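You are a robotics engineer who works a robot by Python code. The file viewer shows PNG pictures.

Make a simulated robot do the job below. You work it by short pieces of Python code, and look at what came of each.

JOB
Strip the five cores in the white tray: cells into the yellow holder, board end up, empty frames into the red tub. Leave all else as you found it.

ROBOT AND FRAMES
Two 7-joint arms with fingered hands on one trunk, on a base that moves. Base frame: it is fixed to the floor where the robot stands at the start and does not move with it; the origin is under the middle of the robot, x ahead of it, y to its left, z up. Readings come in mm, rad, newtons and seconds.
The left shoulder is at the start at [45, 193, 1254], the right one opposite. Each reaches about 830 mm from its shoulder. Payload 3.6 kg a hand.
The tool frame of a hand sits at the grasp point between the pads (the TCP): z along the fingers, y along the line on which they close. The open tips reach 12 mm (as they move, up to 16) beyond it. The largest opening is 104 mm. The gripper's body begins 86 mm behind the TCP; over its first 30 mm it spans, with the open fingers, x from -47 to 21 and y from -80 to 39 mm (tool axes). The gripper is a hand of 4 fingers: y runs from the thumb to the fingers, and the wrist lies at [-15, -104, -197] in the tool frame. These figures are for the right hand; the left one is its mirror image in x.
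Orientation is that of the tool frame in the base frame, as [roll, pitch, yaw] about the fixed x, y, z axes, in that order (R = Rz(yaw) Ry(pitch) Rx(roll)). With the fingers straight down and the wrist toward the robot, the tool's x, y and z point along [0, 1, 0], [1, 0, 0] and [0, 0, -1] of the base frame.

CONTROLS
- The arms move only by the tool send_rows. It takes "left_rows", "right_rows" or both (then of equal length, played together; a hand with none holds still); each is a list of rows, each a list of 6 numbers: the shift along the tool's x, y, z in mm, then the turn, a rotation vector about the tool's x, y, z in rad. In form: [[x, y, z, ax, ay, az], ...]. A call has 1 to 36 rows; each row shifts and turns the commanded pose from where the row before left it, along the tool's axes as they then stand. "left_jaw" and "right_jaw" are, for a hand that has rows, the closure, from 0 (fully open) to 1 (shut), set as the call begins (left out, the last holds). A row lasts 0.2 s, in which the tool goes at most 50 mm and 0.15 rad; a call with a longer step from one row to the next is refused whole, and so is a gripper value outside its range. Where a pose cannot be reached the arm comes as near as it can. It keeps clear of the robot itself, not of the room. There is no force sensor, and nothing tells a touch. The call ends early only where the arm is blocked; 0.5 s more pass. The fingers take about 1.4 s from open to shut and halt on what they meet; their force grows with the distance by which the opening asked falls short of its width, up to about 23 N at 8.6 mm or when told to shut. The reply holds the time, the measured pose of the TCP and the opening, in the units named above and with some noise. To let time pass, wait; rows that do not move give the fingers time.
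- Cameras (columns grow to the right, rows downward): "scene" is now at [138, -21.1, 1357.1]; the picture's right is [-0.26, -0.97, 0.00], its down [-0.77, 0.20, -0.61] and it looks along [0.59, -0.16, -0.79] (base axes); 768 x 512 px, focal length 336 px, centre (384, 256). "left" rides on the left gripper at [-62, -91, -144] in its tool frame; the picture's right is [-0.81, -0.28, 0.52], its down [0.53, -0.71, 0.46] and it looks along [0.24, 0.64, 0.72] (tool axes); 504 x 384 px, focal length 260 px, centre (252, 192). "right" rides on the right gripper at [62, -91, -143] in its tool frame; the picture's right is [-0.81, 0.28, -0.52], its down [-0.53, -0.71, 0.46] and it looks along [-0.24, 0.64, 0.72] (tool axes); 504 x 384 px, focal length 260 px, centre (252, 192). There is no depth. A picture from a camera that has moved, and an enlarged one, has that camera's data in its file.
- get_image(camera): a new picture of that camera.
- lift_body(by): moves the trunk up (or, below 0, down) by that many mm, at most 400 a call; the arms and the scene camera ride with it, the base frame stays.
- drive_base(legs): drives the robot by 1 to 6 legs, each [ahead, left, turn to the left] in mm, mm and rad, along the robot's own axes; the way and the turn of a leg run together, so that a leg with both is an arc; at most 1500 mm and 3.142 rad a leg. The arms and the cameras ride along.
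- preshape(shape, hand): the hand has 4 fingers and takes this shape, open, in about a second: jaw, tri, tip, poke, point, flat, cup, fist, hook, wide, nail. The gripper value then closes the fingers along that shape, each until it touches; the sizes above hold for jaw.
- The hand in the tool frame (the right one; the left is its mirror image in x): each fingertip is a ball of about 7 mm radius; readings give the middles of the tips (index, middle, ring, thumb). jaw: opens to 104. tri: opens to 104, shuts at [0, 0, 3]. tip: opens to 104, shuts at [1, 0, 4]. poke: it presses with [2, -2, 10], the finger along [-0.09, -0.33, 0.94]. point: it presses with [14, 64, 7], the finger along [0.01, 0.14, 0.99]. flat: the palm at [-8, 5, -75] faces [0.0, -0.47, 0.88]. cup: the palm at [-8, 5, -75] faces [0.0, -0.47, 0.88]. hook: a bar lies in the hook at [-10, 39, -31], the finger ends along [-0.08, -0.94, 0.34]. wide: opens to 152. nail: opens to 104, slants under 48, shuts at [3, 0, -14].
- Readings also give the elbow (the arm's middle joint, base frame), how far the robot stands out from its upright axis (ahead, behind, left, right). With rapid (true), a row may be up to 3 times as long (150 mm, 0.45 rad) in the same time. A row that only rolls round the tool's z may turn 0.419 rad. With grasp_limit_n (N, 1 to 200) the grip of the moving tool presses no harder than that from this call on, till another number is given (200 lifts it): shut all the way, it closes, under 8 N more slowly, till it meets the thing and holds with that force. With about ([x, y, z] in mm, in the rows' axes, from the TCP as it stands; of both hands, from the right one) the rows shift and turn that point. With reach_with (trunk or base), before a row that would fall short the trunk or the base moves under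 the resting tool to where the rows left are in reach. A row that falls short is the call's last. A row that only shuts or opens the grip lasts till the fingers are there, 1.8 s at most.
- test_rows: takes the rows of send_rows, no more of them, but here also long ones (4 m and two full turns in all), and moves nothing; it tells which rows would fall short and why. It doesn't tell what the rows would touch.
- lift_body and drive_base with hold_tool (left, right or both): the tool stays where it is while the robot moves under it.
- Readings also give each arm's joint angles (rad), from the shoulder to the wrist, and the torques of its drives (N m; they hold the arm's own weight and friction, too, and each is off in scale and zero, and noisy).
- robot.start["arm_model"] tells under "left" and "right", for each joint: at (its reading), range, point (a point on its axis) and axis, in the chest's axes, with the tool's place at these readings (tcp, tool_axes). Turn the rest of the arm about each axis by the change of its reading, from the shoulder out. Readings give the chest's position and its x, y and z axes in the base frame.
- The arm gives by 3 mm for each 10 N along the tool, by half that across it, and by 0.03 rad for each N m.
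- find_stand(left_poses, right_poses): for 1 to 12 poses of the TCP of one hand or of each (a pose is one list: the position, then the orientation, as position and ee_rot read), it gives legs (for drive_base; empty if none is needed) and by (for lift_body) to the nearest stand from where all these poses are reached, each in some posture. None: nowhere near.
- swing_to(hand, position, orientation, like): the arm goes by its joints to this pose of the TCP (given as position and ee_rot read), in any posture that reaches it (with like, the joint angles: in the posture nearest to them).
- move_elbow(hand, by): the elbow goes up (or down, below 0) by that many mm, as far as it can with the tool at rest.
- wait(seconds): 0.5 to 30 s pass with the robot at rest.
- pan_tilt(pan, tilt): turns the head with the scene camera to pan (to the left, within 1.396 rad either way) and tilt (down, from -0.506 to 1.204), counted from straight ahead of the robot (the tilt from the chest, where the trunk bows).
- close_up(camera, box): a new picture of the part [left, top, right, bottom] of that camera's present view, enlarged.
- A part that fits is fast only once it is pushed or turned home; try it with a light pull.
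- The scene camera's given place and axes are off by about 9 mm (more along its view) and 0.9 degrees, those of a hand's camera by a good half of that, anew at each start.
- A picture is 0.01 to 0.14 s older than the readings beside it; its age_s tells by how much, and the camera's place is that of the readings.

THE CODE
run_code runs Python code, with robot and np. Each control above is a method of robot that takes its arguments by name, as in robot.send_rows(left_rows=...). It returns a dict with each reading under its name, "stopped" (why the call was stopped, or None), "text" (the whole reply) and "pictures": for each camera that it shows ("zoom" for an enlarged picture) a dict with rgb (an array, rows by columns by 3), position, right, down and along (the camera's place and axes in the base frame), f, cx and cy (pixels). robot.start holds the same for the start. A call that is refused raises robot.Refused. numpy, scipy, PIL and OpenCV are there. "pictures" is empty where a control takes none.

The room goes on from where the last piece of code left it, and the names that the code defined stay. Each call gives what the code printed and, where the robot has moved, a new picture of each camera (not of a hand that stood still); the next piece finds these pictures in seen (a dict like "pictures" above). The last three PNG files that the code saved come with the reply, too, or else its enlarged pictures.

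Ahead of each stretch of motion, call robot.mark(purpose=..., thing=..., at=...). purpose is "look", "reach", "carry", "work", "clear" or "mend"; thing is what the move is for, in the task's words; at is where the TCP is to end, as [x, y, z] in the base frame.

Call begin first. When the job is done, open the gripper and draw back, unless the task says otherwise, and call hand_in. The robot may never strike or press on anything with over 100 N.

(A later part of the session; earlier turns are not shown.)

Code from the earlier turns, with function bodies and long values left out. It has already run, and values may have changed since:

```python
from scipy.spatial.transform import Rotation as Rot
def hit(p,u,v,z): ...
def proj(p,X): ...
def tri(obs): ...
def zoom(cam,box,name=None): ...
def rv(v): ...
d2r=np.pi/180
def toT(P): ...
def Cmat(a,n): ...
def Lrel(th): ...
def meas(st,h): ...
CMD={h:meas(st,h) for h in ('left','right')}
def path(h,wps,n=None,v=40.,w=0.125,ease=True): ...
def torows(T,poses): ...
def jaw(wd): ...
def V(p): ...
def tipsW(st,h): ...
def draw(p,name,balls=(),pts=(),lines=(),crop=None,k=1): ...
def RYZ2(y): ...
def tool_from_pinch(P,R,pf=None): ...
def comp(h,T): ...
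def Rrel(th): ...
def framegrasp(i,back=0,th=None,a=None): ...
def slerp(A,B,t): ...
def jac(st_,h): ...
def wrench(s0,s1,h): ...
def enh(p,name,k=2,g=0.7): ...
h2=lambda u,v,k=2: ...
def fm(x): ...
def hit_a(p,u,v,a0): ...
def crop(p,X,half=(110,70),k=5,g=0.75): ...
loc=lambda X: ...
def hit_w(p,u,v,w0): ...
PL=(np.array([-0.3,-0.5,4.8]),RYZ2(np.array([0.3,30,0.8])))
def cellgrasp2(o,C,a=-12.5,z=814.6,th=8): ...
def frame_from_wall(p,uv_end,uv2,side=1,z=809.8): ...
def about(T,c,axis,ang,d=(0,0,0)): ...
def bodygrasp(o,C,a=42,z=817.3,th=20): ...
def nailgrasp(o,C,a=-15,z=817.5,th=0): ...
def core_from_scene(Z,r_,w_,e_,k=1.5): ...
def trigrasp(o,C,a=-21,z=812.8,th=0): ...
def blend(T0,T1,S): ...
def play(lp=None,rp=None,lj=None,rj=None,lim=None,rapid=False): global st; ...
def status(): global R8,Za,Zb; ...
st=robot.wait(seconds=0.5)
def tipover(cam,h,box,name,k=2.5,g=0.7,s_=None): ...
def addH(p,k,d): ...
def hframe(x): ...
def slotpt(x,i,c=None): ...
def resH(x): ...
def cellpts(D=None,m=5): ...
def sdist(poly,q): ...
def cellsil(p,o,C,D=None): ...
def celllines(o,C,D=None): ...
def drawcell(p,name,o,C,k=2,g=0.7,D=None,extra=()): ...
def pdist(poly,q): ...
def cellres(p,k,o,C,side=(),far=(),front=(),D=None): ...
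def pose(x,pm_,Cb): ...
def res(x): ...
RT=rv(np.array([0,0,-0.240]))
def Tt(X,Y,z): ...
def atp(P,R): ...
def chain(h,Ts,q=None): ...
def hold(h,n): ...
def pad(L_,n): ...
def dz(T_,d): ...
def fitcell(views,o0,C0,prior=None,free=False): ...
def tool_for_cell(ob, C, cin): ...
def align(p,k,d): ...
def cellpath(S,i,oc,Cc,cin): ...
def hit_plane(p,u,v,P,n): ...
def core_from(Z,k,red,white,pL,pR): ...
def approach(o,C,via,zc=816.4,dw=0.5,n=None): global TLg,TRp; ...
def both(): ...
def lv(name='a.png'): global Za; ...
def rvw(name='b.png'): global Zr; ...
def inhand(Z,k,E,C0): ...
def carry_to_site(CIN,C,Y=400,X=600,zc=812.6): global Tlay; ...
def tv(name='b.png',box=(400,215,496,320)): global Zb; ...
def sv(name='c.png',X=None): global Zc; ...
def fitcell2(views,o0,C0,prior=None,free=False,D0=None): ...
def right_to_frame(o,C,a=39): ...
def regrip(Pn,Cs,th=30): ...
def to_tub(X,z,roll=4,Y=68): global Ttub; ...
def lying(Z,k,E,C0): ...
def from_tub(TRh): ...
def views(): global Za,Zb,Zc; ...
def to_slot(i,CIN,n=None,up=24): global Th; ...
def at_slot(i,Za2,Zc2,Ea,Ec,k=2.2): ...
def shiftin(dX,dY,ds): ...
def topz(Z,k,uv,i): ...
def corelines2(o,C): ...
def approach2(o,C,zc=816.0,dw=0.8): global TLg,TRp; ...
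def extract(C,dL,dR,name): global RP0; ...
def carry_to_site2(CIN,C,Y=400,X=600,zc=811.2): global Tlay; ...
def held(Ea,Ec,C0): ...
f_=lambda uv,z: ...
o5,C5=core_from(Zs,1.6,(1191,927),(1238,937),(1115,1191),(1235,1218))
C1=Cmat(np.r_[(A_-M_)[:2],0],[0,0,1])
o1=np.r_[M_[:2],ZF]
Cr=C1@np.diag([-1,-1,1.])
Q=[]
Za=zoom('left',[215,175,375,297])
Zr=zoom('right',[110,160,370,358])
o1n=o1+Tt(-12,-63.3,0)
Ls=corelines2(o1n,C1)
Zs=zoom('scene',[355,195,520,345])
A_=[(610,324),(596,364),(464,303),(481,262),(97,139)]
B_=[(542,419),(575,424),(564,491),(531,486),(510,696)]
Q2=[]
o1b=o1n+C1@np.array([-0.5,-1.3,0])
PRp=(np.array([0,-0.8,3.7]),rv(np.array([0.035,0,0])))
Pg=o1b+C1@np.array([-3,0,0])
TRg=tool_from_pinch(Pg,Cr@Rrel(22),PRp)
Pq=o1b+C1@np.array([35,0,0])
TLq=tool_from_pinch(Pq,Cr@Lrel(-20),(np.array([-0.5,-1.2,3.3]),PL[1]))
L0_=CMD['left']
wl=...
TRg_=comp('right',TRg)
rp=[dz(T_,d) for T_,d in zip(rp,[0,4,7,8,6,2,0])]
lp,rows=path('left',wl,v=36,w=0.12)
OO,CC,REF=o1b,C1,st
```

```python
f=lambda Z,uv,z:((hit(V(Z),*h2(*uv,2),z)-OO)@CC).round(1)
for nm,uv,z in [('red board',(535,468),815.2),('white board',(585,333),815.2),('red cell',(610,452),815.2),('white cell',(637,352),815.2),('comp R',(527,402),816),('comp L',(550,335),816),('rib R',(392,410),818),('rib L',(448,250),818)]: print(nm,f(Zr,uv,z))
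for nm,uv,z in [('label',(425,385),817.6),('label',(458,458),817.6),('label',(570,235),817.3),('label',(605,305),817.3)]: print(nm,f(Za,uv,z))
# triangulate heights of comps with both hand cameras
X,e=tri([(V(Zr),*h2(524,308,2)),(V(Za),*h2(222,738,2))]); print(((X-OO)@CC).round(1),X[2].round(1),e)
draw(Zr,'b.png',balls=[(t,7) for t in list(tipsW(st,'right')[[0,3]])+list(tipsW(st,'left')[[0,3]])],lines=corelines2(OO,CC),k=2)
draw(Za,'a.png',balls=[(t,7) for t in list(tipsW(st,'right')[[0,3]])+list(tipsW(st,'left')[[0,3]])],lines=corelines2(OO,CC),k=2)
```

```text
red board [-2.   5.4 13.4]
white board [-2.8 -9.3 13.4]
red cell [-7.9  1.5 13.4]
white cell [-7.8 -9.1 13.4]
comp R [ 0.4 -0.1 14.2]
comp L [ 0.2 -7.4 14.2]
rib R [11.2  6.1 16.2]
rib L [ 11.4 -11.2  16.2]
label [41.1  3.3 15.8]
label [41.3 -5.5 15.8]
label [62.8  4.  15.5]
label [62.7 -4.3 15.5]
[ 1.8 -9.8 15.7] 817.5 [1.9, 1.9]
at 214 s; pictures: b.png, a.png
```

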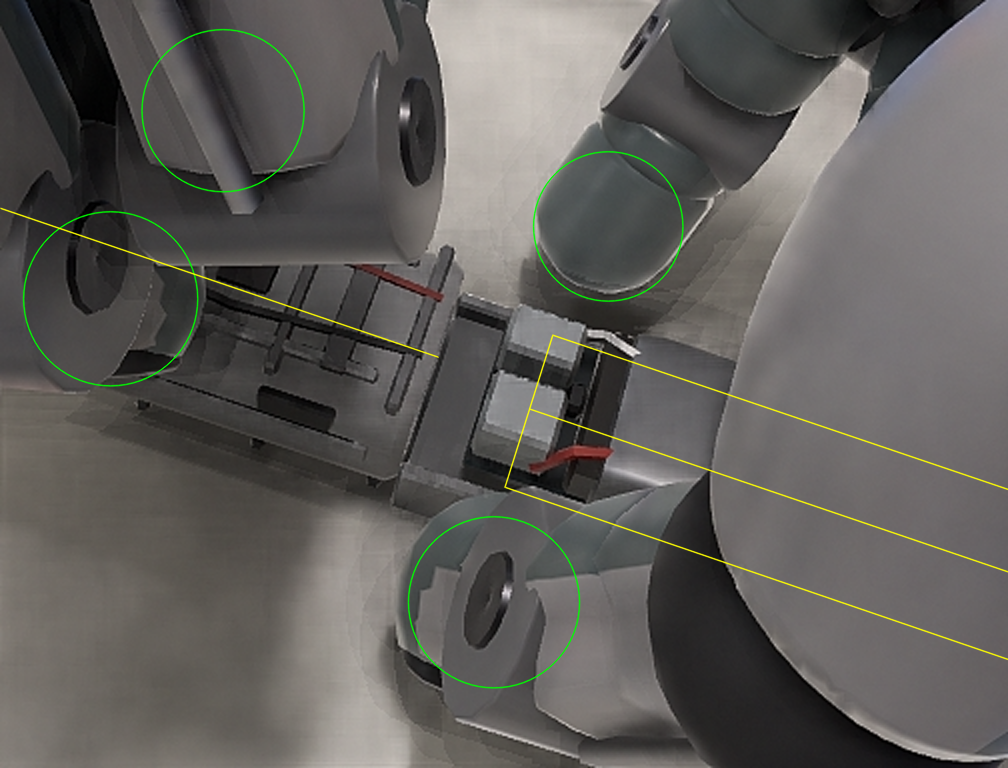

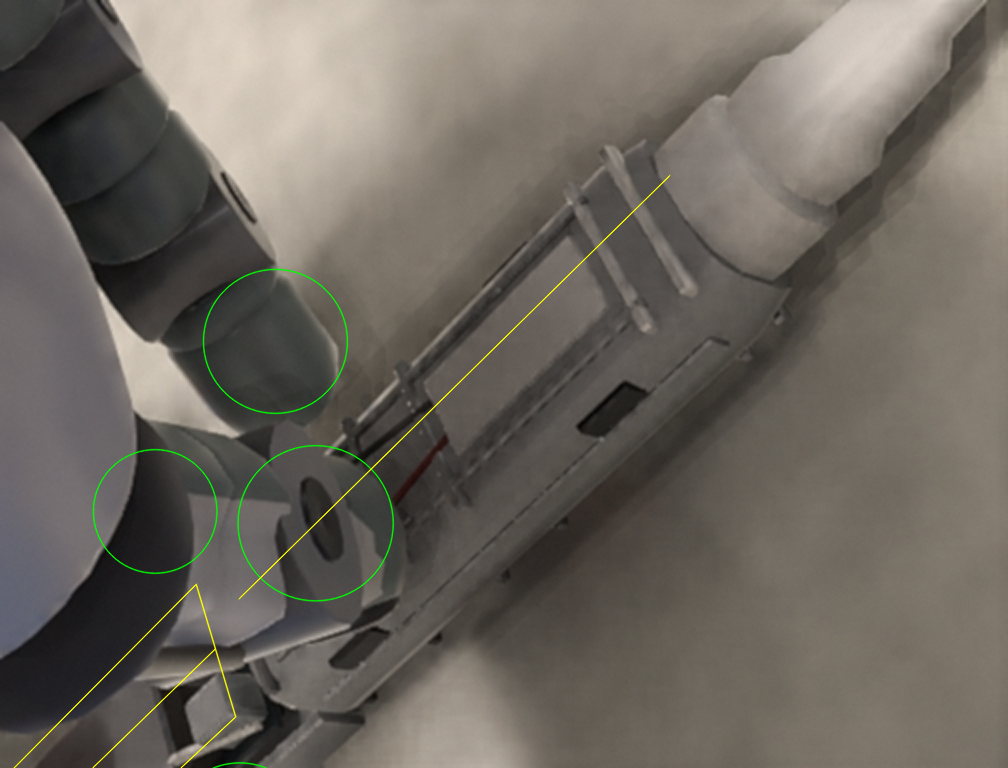

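```python
R1_=(CMD['right'][0]+C1@np.array([-1.2,-0.8,-2.3]),CMD['right'][1]); LP0=(CMD['left'][0]+C1@np.array([0,-0.6,-1.0]),CMD['left'][1])
robot.mark(purpose='work',thing='pull the cell out of core 1',at=[float(x) for x in R1_[0]+[0,0,10]])
lp=[dz(LP0,-d) for d in (0.5,1.5,5,10,15,18,18)]
play(lp,[R1_]*7,rj=1.0,lim=200)
both(); rvw('b.png'); lv('a.png')
```

```text
t 215.9 stopped None
left [596.8 -49.  826.2] err [-3.32 -2.52 10.9 ] [ 0.06 -0.76 -0.18] w 7.9 q [ 1.58  0.64 -2.03  1.94  0.47 -0.45  0.24] tq [ 4.82  1.09  0.43 -4.19  0.31 -0.79 -0.17]
right [639.5 -54.  818.1] err [ 0.36 -0.35  1.31] [-0.19 -0.37 -0.08] w 10.0 q [ 1.09  0.22 -0.86  1.03  1.45 -1.43 -0.99] tq [10.12 -1.9   3.22  3.91  0.74 -0.28  0.04]
L [[37.8, 14.3, 21.1], [33.7, -8.7, 23.3]] [[-0.5, 10.5, 3.5], [3.8, -12.5, 2.4]] F [-5.6 13.5 35.4]
R [[-2.4, -12.7, 13.4], [-3.2, 12.7, 12.7]] [[0.8, 11.5, 3.9], [-0.3, -13.9, 3.2]] F [ 2.3 -1.8  2.6]
at 216 s; pictures: scene, right, left, b.png, a.png
```

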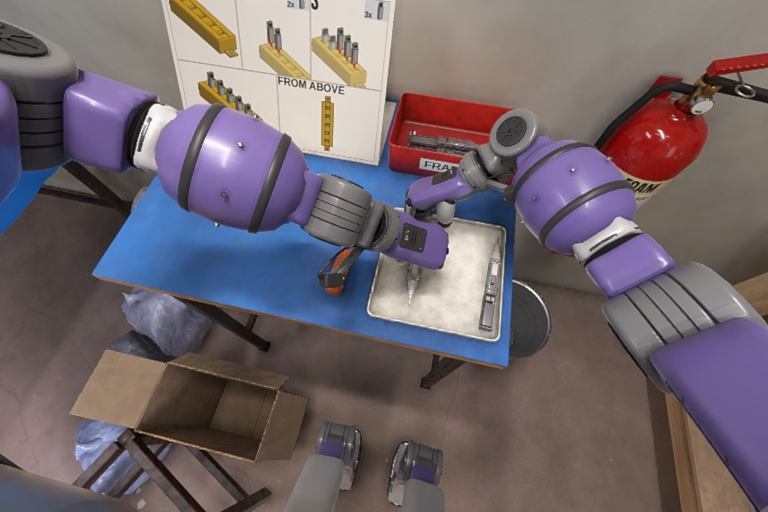

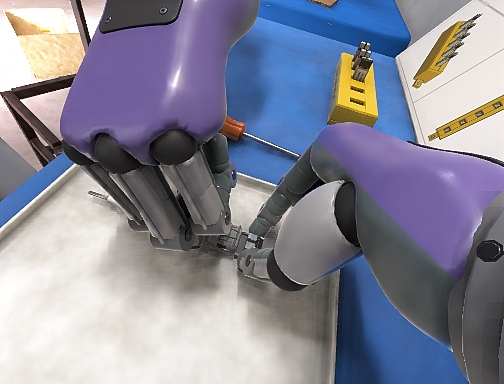

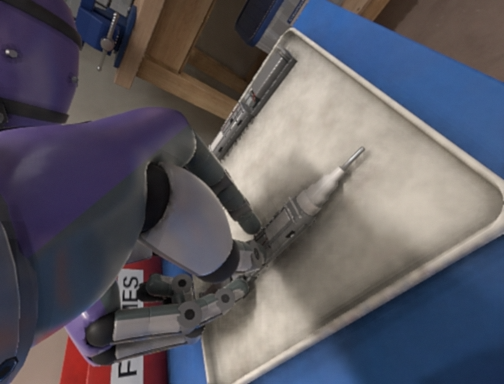

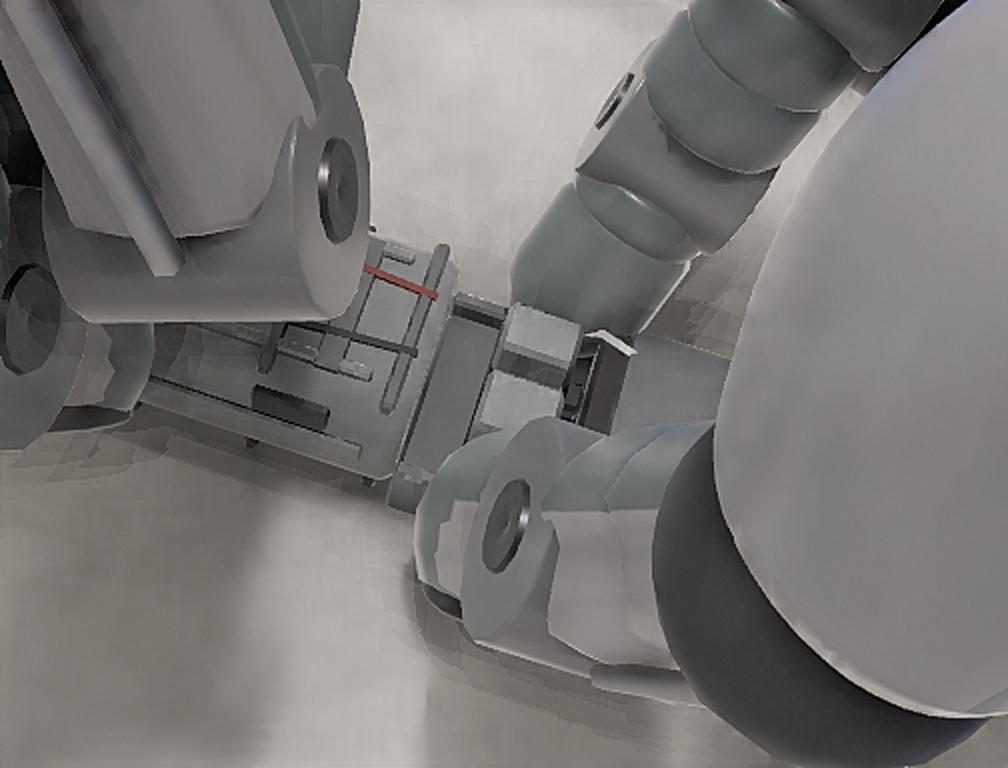

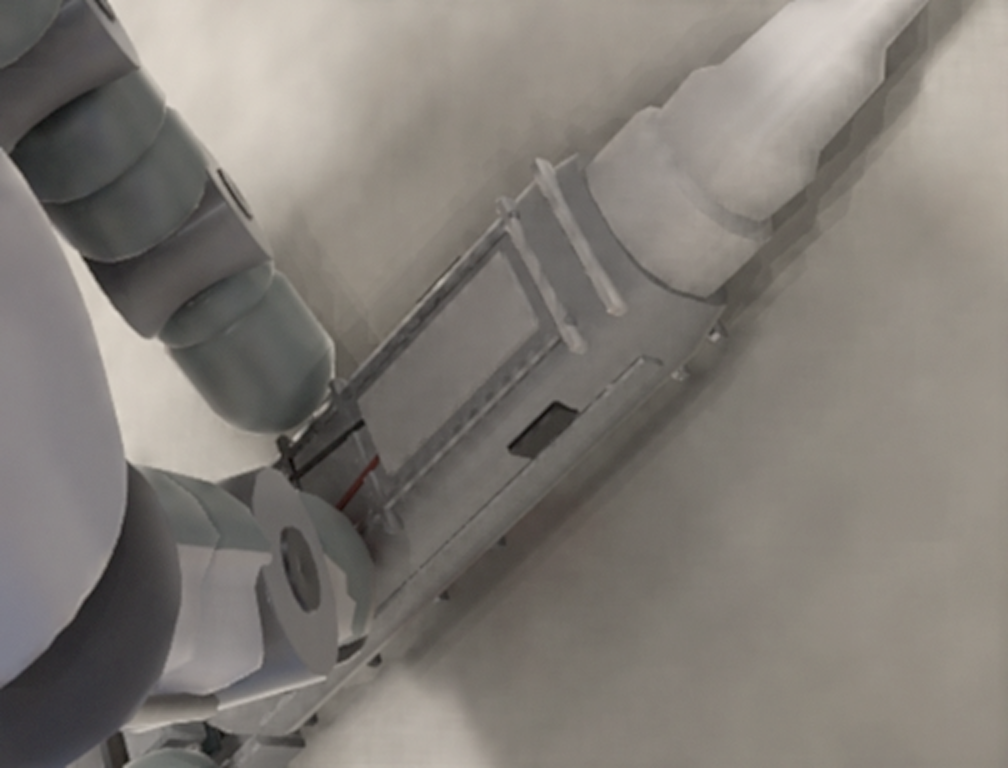

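```python
play(None,[dz(CMD['right'],9.5)])
both(); rvw('b.png'); lv('a.png')
```

```text
t 216.6 stopped None
right [639.9 -52.9 825.4] err [ 0.76  0.75 -0.89] [-0.06 -0.28  0.1 ] w 10.5 q [ 1.09  0.23 -0.86  1.06  1.45 -1.44 -0.96] tq [11.65 -0.65  5.26  4.3   0.81 -0.11  0.03]
L [[37.2, 14.7, 20.8], [33.1, -8.3, 22.9]] [[-0.5, 10.5, 3.5], [3.8, -12.5, 2.4]] F [-4.9 11.6 34.1]
R [[-2.2, -13.3, 20.8], [-3.1, 10.8, 20.4]] [[1.1, 10.9, 3.9], [0.1, -13.2, 3.0]] F [ 0.4  0.6 -1.1]
at 217 s; pictures: scene, right, b.png, a.png
```

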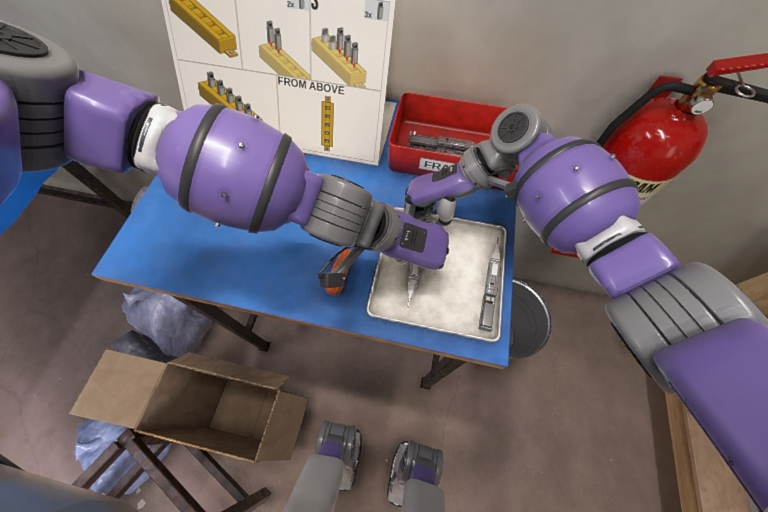

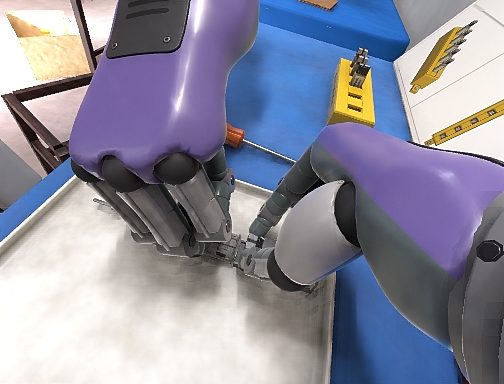

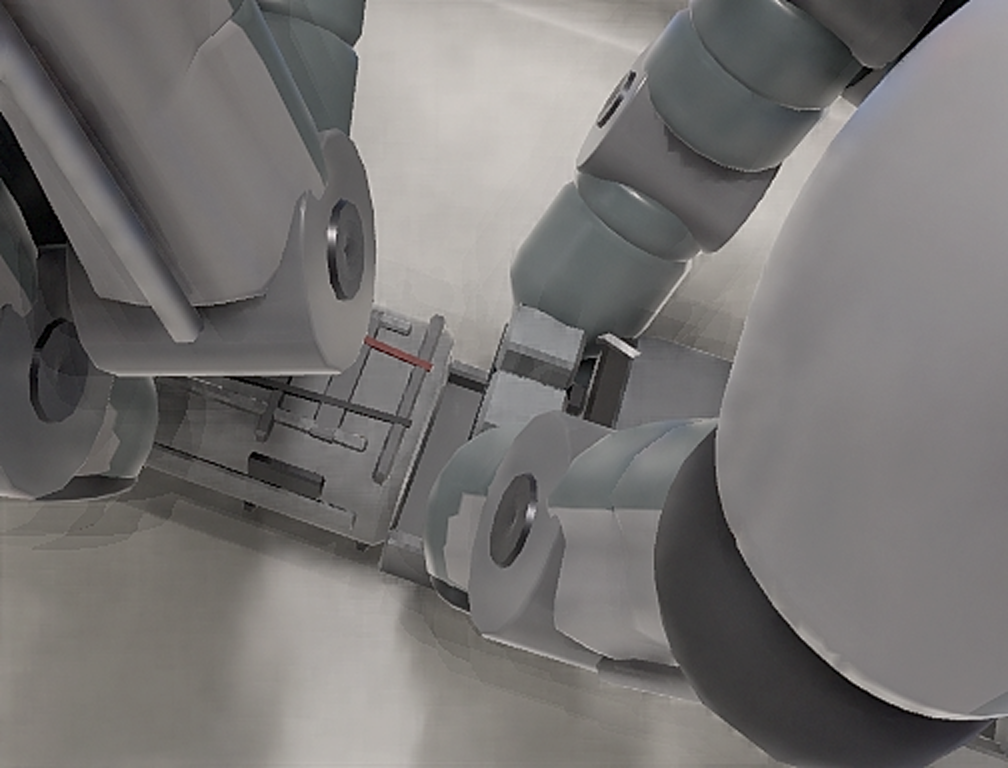

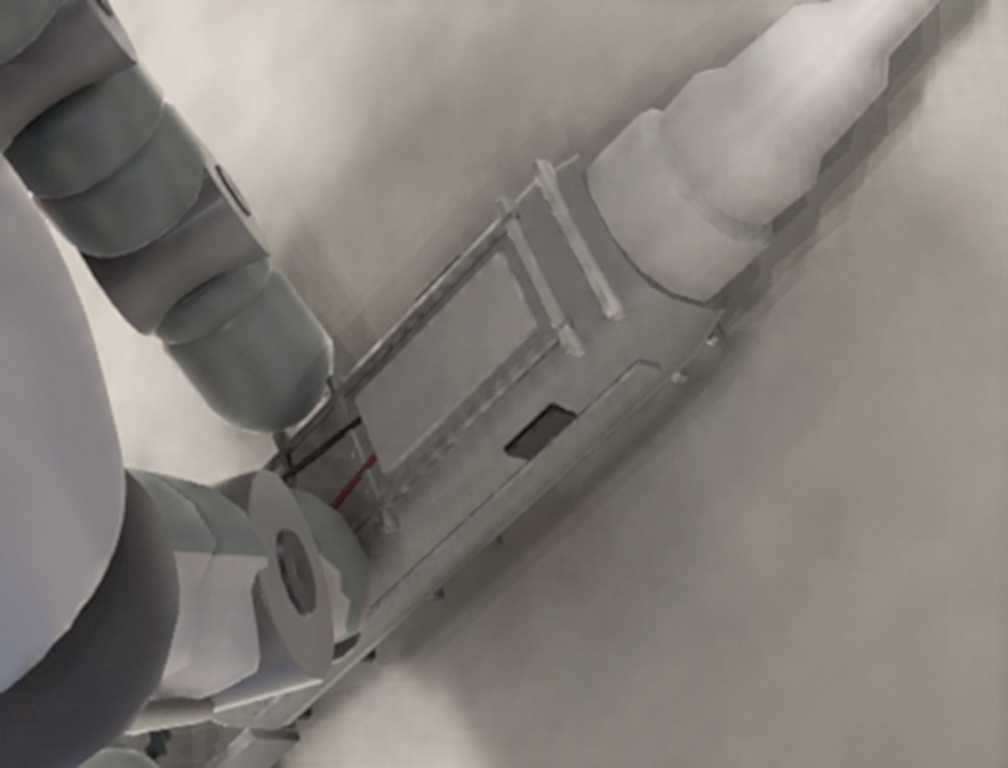

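```python
pl,Rl=meas(st,'left')
Zk=zoom('right',[100,150,280,287]); Zk['cam']='right'; enh(Zk,'a.png',2,0.7)
for x in (28,33,38):
    X=hit_plane(Zr,*h2(345,250,2),pl+Rl@[x,0,0],Rl[:,0]); print('ring PIP hub',x,(Rl.T@(X-pl)).round(1))
    X=hit_plane(Zr,*h2(345,374,2),pl+Rl@[x,0,0],Rl[:,0]); print('   low edge',x,(Rl.T@(X-pl)).round(1))
for x in (5,8,12):
    X=hit_plane(Zr,*h2(55,370,2),pl+Rl@[x,0,0],Rl[:,0]); print('index DIP hub',x,(Rl.T@(X-pl)).round(1))
Zk2=zoom('left',[90,240,290,384]); Zk2['cam']='left'; enh(Zk2,'b.png',2,0.7)
```

```text
ring PIP hub 28 [ 28.    4.1 -14.8]
   low edge 28 [28.   9.5 -6.6]
ring PIP hub 33 [ 33.   11.3 -24.4]
   low edge 33 [ 33.   16.2 -16.8]
ring PIP hub 38 [ 38.   18.6 -33.9]
   low edge 38 [ 38.   23.  -27.1]
index DIP hub 5 [ 5.  13.3 -7.1]
index DIP hub 8 [  8.   16.1 -11.6]
index DIP hub 12 [ 12.   19.9 -17.5]
at 217 s; pictures: a.png, b.png
```

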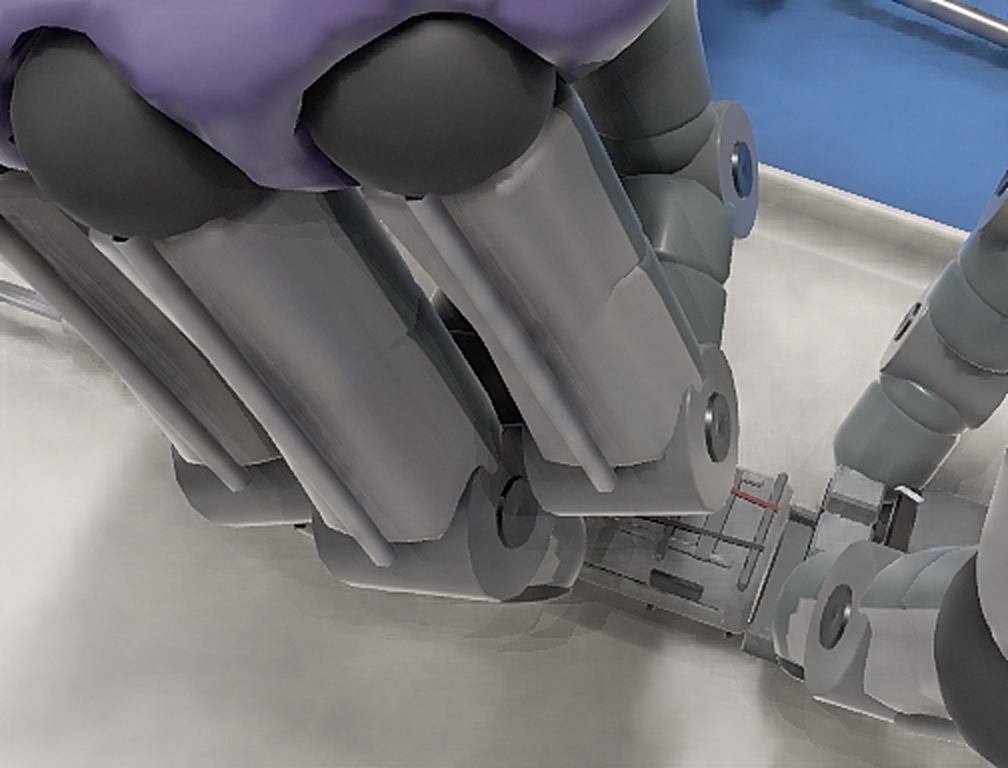

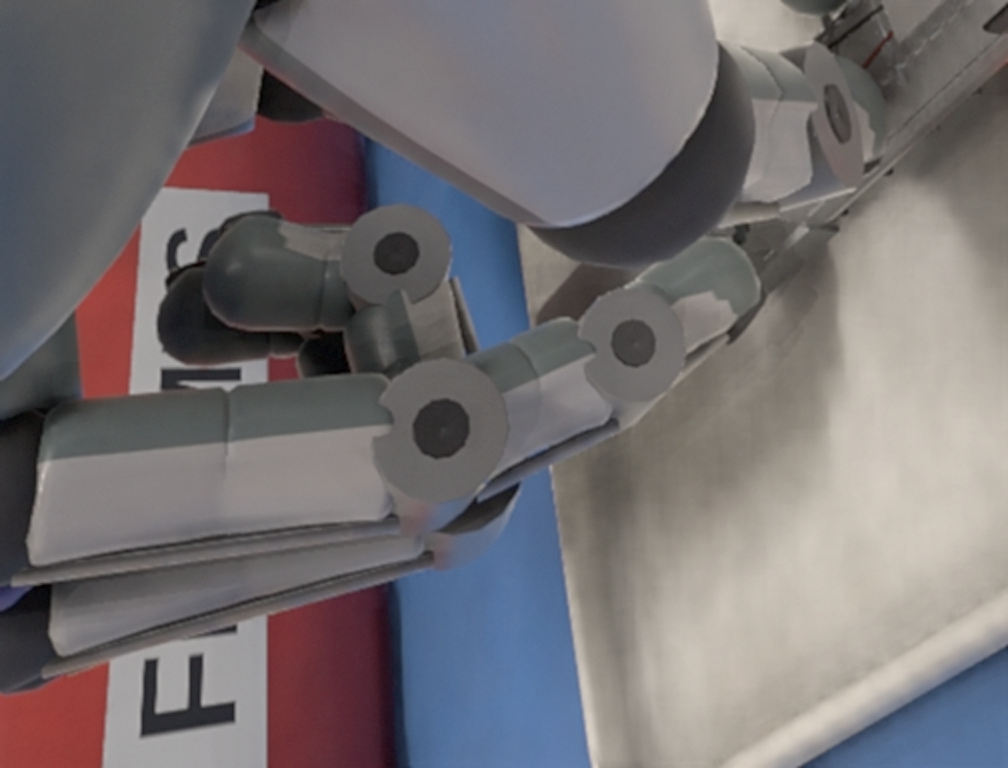

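```python
R0_=CMD['right']; L0_=CMD['left']
Cr0=Cmat(RT[:,1],[0,0,1])
TLw=atp(Tt(620,275,885),Cr0@Lrel(18))
wl=[(L0_[0]+Tt(-10,4,52),L0_[1]),(Tt(585,175,895),slerp(L0_[1],TLw[1],0.4)),TLw]
chain('left',wl)
inc=19*d2r; Crim=Cmat(RT@[0,np.cos(inc),np.sin(inc)],[0,0,1])
Tl=atp(Tt(625,177,824),Crim@np.diag([-1,-1,1.])@Rrel(22)); print((RT.T@Tl[1]).round(2))
chain('right',[dz(R0_,24),dz(Tl,25),Tl])
robot.mark(purpose='work',thing='lift the cell out of core 1',at=[float(x) for x in R0_[0]+[0,0,26]])
play(None,[dz(R0_,d) for d in (0,3,12,22,26)],rj=1.0,lim=8)
both(); rvw('b.png')
Za=zoom('left',[130,230,290,352]); Za['cam']='left'; enh(Za,'a.png',2,0.7)
```

```text
left [584. 102. 867.] err 0.0 margin 0.44 [ 1.05  0.74 -1.28  2.07  0.81 -0.84 -0.42] elbow [ 417.  477. 1070.]
left [585. 176. 895.] err 0.0 margin 0.28 [ 0.8   0.95 -0.98  2.24  0.67 -0.85  0.2 ] elbow [ 352.  527. 1080.]
left [620. 277. 888.] err 0.0 margin 0.34 [ 0.53  1.04 -0.63  2.17  0.57 -0.94  1.05] elbow [ 304.  549. 1088.]
[[-0.    1.   -0.  ]
 [ 0.75  0.    0.66]
 [ 0.66 -0.   -0.75]]
right [633. 100. 850.] err 0.0 margin 0.72 [ 1.25  0.34 -1.18  1.13  1.74 -1.29 -0.9 ] elbow [ 490. -177. 1079.]
right [625. 176. 851.] err 0.0 margin 0.65 [ 0.55  0.34 -0.83  1.87  0.23 -0.85  1.18] elbow [ 328. -180.  963.]
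right [625. 176. 826.] err 0.0 margin 0.72 [ 0.56  0.35 -0.87  1.79  0.2  -0.76  1.22] elbow [ 330. -183.  965.]
t 218.6 stopped None
right [640.3 -53.7 852.4] err [ 1.16 -0.05  0.11] [-0.16 -0.02  0.17] w 10.5 q [ 1.1   0.25 -0.85  1.14  1.46 -1.48 -0.89] tq [12.26 -1.58  5.58  3.88  0.78  0.   -0.02]
L [[35.6, 14.0, 20.6], [31.5, -9.0, 22.8]] [[-0.5, 10.5, 3.5], [3.8, -12.5, 2.4]] F [-4.8 10.2 31.7]
R [[-2.6, -13.3, 47.6], [-2.4, 12.1, 48.2]] [[1.2, 11.6, 4.2], [1.6, -13.8, 2.7]] F [-0.3  0.5 -1.1]
at 219 s; pictures: scene, right, b.png, a.png
```

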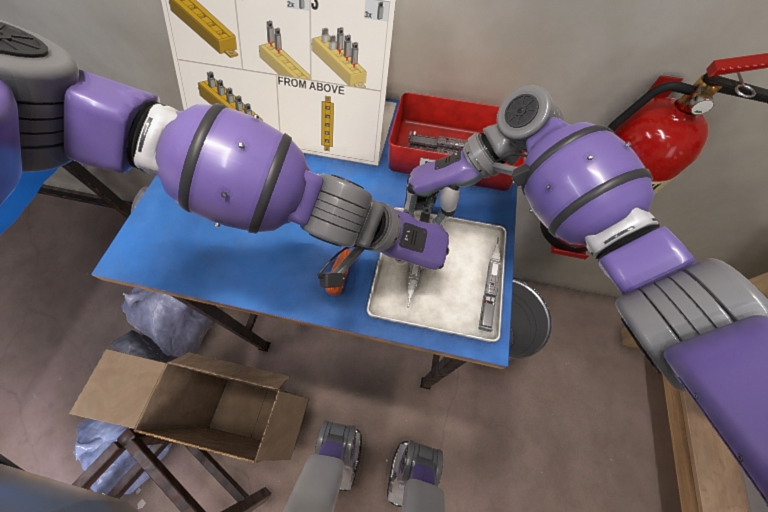

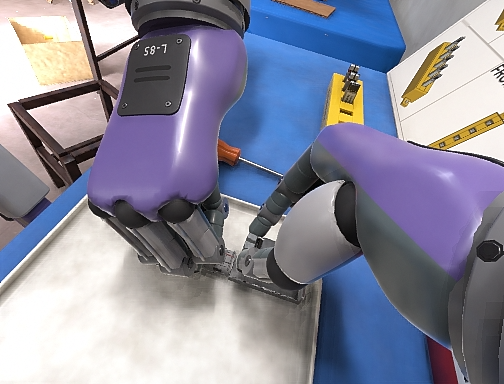

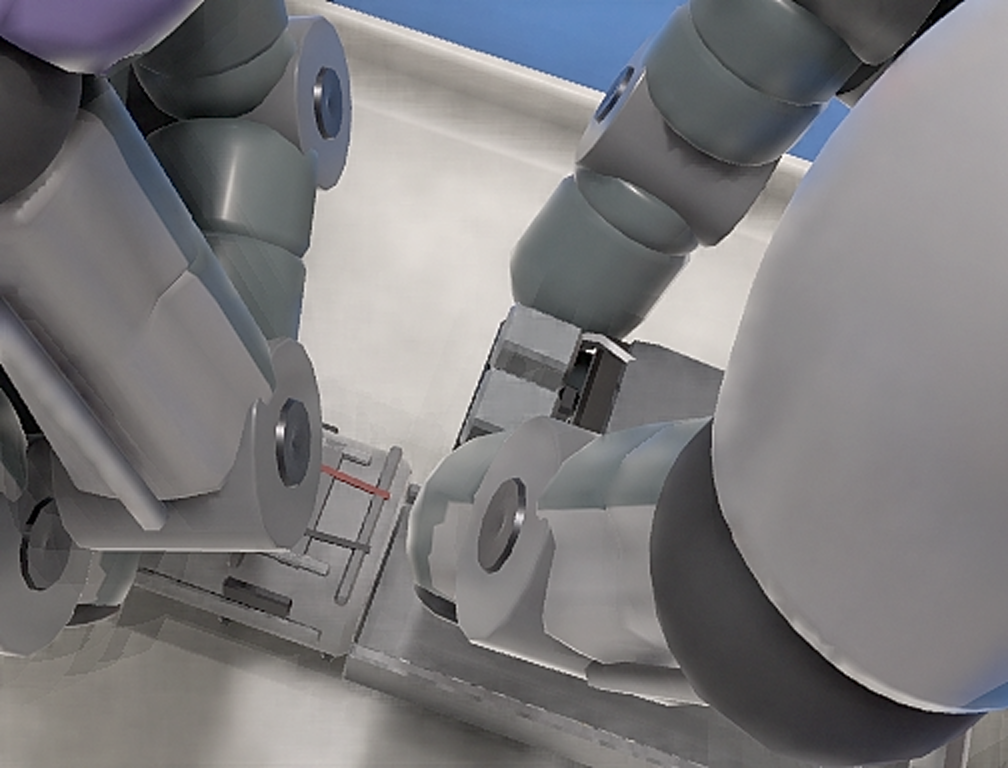

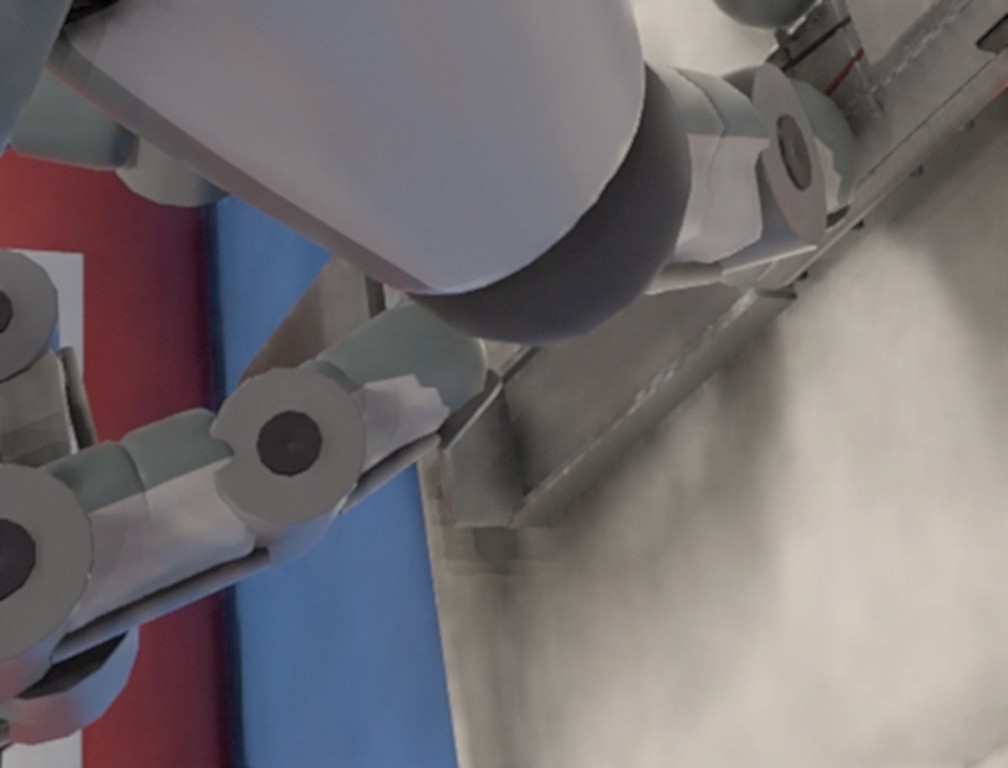

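```python
L0_=CMD['left']; pr_,Rr_=meas(st,'right')
# cell in the right hand (from the pinch at the pull)
pmR=tipsW(st,'right')[[0,3]].mean(0); CINR=(Rr_.T@(pmR+C1@np.array([2.6,0,-3.9])-pr_),Rr_.T@C1)
robot.mark(purpose='clear',thing='the frame of core 1',at=[float(x) for x in TLw[0]])
play([(L0_[0]+Tt(-1,-1,6),L0_[1]),(L0_[0]+Tt(-4,-2,14),L0_[1]),(L0_[0]+Tt(-7,-2,20),L0_[1])],None)
L0_=CMD['left']
wl=[(L0_[0]+Tt(-16,8,34),L0_[1]),(Tt(578,180,892),slerp(L0_[1],TLw[1],0.36)),TLw]
lp,rows=path('left',wl,v=40,w=0.135); print(len(lp),robot.test_rows(left_rows=rows)['text'][:60])
def cell_on_rim(X,Yr,zr,ar=-18,inc=19):
    C=Cmat(RT@[0,np.cos(inc*d2r),np.sin(inc*d2r)],[0,0,1]); return Tt(X,Yr,zr)-C@np.array([ar,0,-4.3]),C
oR,CR=cell_on_rim(625,163,811.5); Rl_=CR@CINR[1].T; TRl=(oR-Rl_@CINR[0],Rl_); print(toT(TRl[0]))
R0_=CMD['right']
wr=[(Tt(628,128,856),slerp(R0_[1],Rl_,0.45)),dz(TRl,17)]
rp,rows=path('right',wr,v=30,w=0.13); rp=hold('right',5)+rp; n=max(len(rp),len(lp)); print(n)
print(robot.test_rows(left_rows=torows(CMD['left'],pad(lp,n)),right_rows=torows(CMD['right'],pad(rp,n)))['text'][:60])
for T_ in rp[5:]:
    o_=T_[0]+T_[1]@CINR[0]; C_=T_[1]@CINR[1]; print(toT(T_[0]).round(0),'bottom',toT(o_+C_@[-44.4,0,-4.3]).round(0),'knuckle',toT(T_[0]+T_[1]@[-39,20,-27]).round(0))
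```

```text
t 219.7 stopped None
left [594.1 -48.3 833.7] err [ 1.26 -1.54 -1.6 ] [ 0.06 -0.29 -0.05] w 6.2 q [ 1.6   0.65 -2.03  1.98  0.49 -0.47  0.24] tq [13.82  0.68  6.83  2.95 -0.03  0.48 -0.21]
15 every row is in reach
left fingertips at the last pose, as n
[625.79 172.17 825.97]
19
every row is in reach
left fingertips at the last pose, as n
[633. 103. 853.] bottom [672. 100. 842.] knuckle [681. 119. 864.]
[632. 107. 854.] bottom [670. 100. 842.] knuckle [681. 117. 864.]
[631. 112. 855.] bottom [668. 100. 842.] knuckle [681. 116. 864.]
[630. 117. 856.] bottom [665. 101. 841.] knuckle [681. 114. 864.]
[629. 122. 856.] bottom [661. 102. 841.] knuckle [679. 113. 863.]
[628. 127. 856.] bottom [657. 104. 840.] knuckle [677. 112. 862.]
[627. 133. 856.] bottom [653. 107. 838.] knuckle [674. 112. 860.]
[627. 139. 855.] bottom [649. 110. 836.] knuckle [670. 112. 858.]
[626. 145. 854.] bottom [644. 114. 834.] knuckle [666. 113. 855.]
[626. 151. 852.] bottom [639. 119. 831.] knuckle [662. 114. 851.]
[626. 158. 849.] bottom [635. 124. 828.] knuckle [657. 117. 847.]
[626. 165. 846.] bottom [630. 131. 824.] knuckle [651. 120. 843.]
[626. 170. 844.] bottom [626. 136. 821.] knuckle [647. 123. 840.]
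[626. 172. 843.] bottom [625. 139. 820.] knuckle [645. 125. 838.]
at 220 s; pictures: scene, left
```

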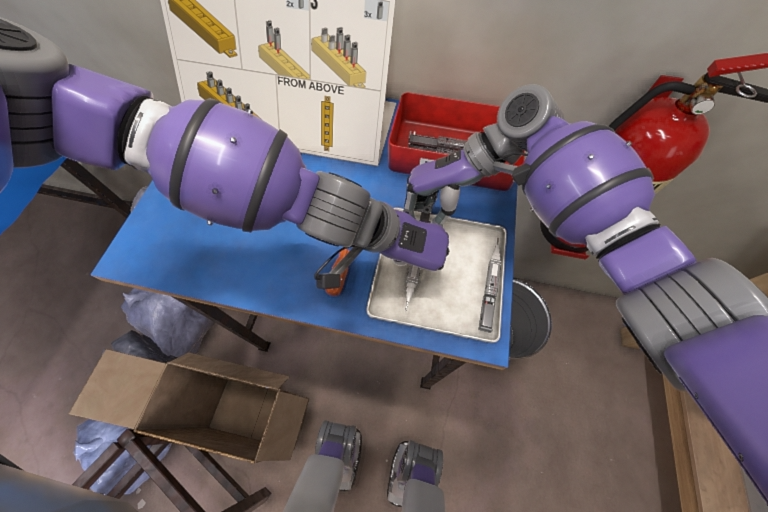

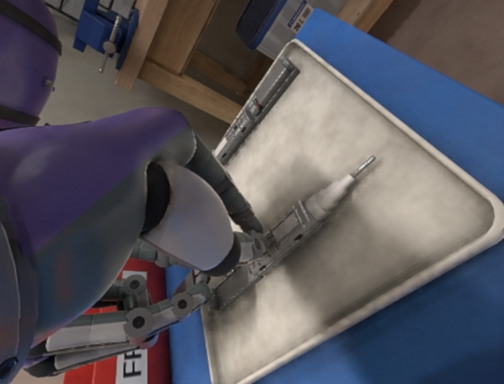

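```python
robot.mark(purpose='carry',thing='the cell of core 1 to the tray rim, to pass it to the left hand',at=[float(x) for x in TRl[0]])
play(pad(lp,n),pad(rp,n),lj=jaw(25))
print(st['right_fingertips'])
def aim(cam,X,w,name,k=2,g=0.7):
    r=robot.get_image(camera=cam)['pictures'][cam]; r['cam']=cam; u=proj(V(r),X); H,W=r['rgb'].shape[:2]; h=w*H/W
    x0=float(np.clip(u[0]-w/2,0,W-w)); y0=float(np.clip(u[1]-h/2,0,H-h))
    Z=zoom(cam,[x0,y0,x0+w,y0+h]); Z['cam']=cam; enh(Z,name,k,g); return Z
Za=aim('left',Tt(625,158,822),110,'a.png'); Zb=aim('scene',Tt(625,158,822),100,'c.png',1.5); rvw('b.png')
```

```text
t 224.6 stopped None
left [667.5 119.6 887.3] err [-0.33 -1.1  -0.74] [ 0.28 -0.09 -0.1 ] w 26.5 q [ 1.27  1.22 -1.53  2.17  0.44 -0.76  1.5 ] tq [ 9.73  6.79  7.19  2.52 -0.33  0.36 -0.2 ]
right [649.9  18.1 841.6] err [ 1.1   0.27 -1.37] [-0.32 -0.2   0.21] w 12.4 q [ 0.38  0.17 -0.62  1.85  0.2  -0.84  0.9 ] tq [ 5.58 -3.66  1.31  5.7   0.11  1.08  0.01]
[[1.3, 12.1, 4.1], [-7.8, -2.6, -54.9], [-24.9, -5.1, -62.4], [0.4, -13.7, 2.4]]
at 225 s; pictures: scene, right, left, a.png, c.png, b.png
```

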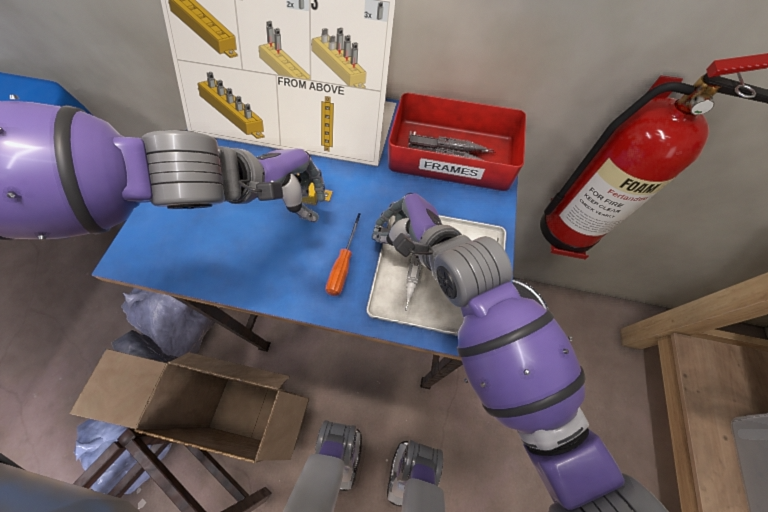

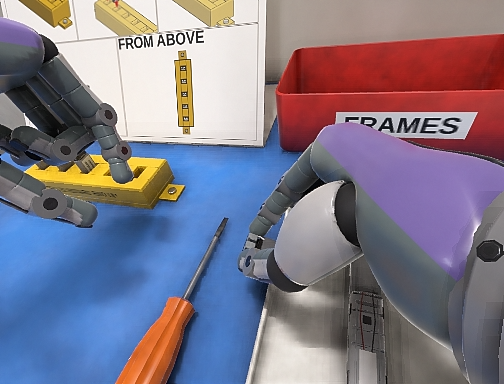

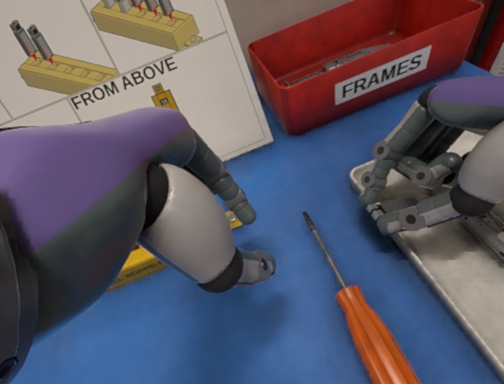

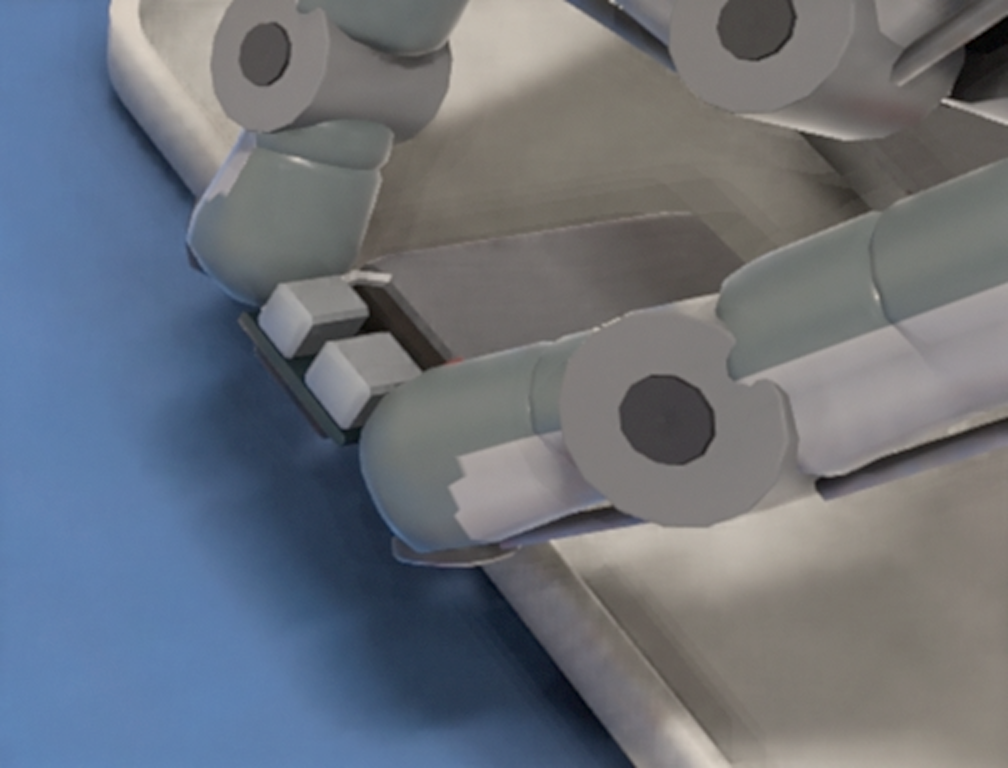

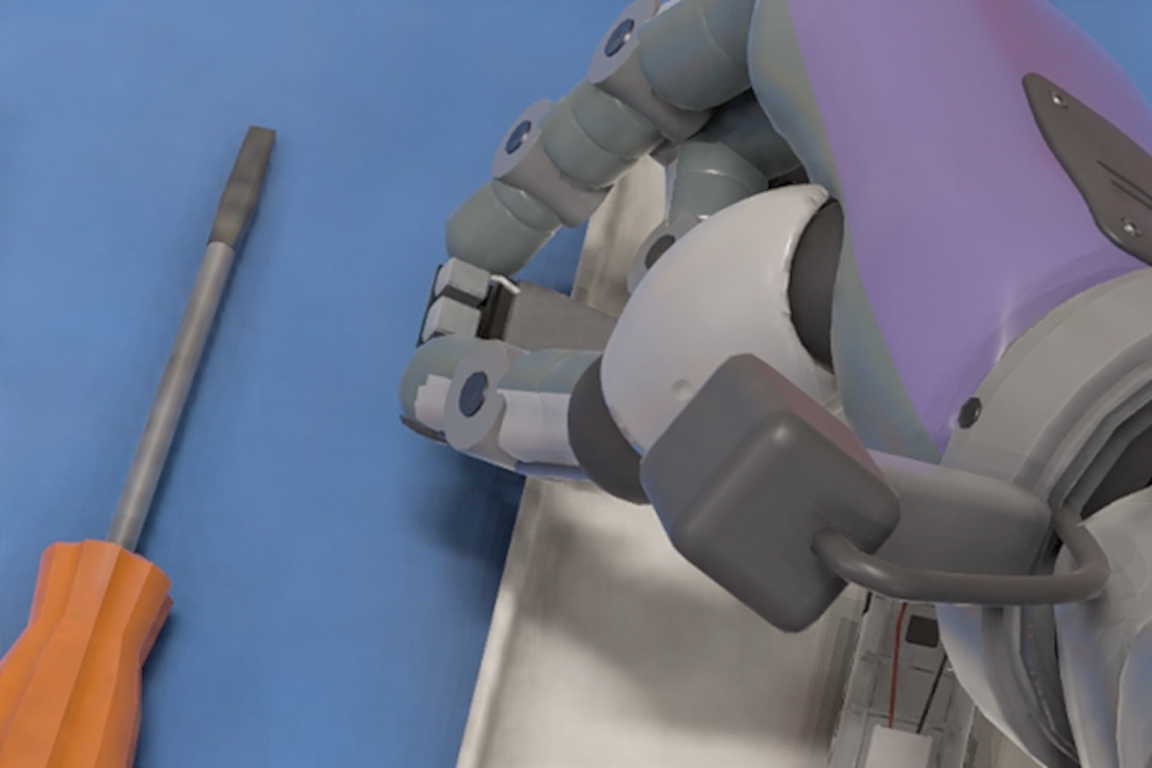

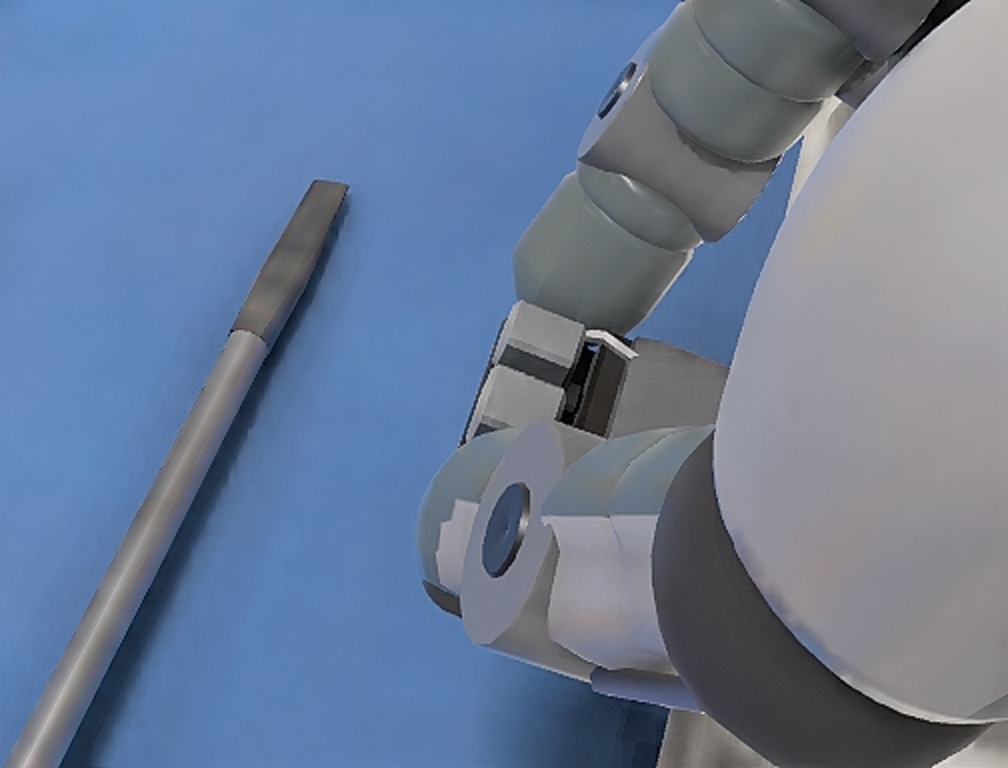

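```python
for z in (808,810,812):
    print(z,'L out',[toT(hit(V(Za),*h2(*uv,2),z))[:2].round(1).tolist() for uv in [(200,205),(480,568),(635,765)]],'L in',[toT(hit(V(Za),*h2(*uv,2),z))[:2].round(1).tolist() for uv in [(160,100),(550,543),(730,765)]])
    print(z,'S out',[toT(hit(V(Zb),*h2(*uv,1.5),z))[:2].round(1).tolist() for uv in [(590,210),(525,480),(458,765)]],'S in',[toT(hit(V(Zb),*h2(*uv,1.5),z))[:2].round(1).tolist() for uv in [(540,482),(475,765)]])
    print(z,'R out',[toT(hit(V(Zr),*h2(*uv,2),z))[:2].round(1).tolist() for uv in [(803,140),(668,712),(658,765)]])
pr_,Rr_=meas(st,'right'); oc0,Cc0=pr_+Rr_@CINR[0],Rr_@CINR[1]
Ea=dict(side=[(390,257),(520,237),(675,212),(700,224),(740,259)],front=[(397,285),(445,355)])
Eb=dict(side=[(530,283),(610,317)],front=[(515,300),(505,336)])
Ec=dict(side=[(650,341),(725,368)],front=[(628,366),(611,428)])
pm=tipsW(st,'right')[[0,3]].mean(0)
oc,Cc,D=fitcell2([(Za,2,Ea,.25,1.5),(Zb,1.5,Eb,.3,1.5),(Zr,2,Ec,.2,.4)],oc0,Cc0,prior=lambda o,C:np.r_[Rot.from_matrix(C.T@Cc0).as_rotvec()/.08,(C[:,1]@(pm-o))/1.])
print(toT(oc).round(1),'incline',np.degrees(np.arcsin(Cc[2,0])).round(1),'pinch',(Cc.T@(pm-oc)).round(1),'bottom',toT(oc+Cc@[-44.4,0,-4.3]).round(1))
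drawcell(Za,'a.png',oc,Cc); drawcell(Zr,'b.png',oc,Cc); drawcell(Zb,'c.png',oc,Cc,k=1.5)
```

```text
808 L out [[664.1, 166.3], [615.4, 165.9], [593.5, 165.5]] L in [[678.7, 162.7], [615.1, 158.8], [590.5, 158.5]]
808 S out [[666.5, 165.3], [615.4, 164.8], [565.4, 164.0]] S in [[615.6, 162.4], [566.0, 161.5]]
808 R out [[686.4, 167.1], [614.6, 166.8], [609.4, 166.6]]
810 L out [[662.9, 167.2], [614.7, 166.7], [592.9, 166.3]] L in [[677.4, 163.5], [614.4, 159.7], [590.0, 159.4]]
810 S out [[665.2, 165.1], [614.4, 164.6], [564.5, 163.8]] S in [[614.6, 162.2], [565.1, 161.3]]
810 R out [[684.7, 166.7], [613.7, 166.4], [608.5, 166.1]]
812 L out [[661.8, 168.0], [613.9, 167.6], [592.4, 167.2]] L in [[676.1, 164.4], [613.6, 160.6], [589.4, 160.3]]
812 S out [[664.0, 164.9], [613.3, 164.3], [563.7, 163.6]] S in [[613.5, 162.0], [564.2, 161.1]]
812 R out [[683.0, 166.2], [612.7, 166.0], [607.7, 165.7]]
shift [-0.1 -0.1  3.1] rot [-1.1 -4.2 -0.2] dims [np.float64(37.4), np.float64(16.2), np.float64(8.6)] offs [ 0.4  0.3  0.9  1.7 -0.1 -0.1] rms 0.5
[625.9 178.7 839.9] incline 22.9 pinch [-3.  -0.3  1. ] bottom [626.1 139.5 818.7]
at 225 s; pictures: a.png, b.png, c.png
```

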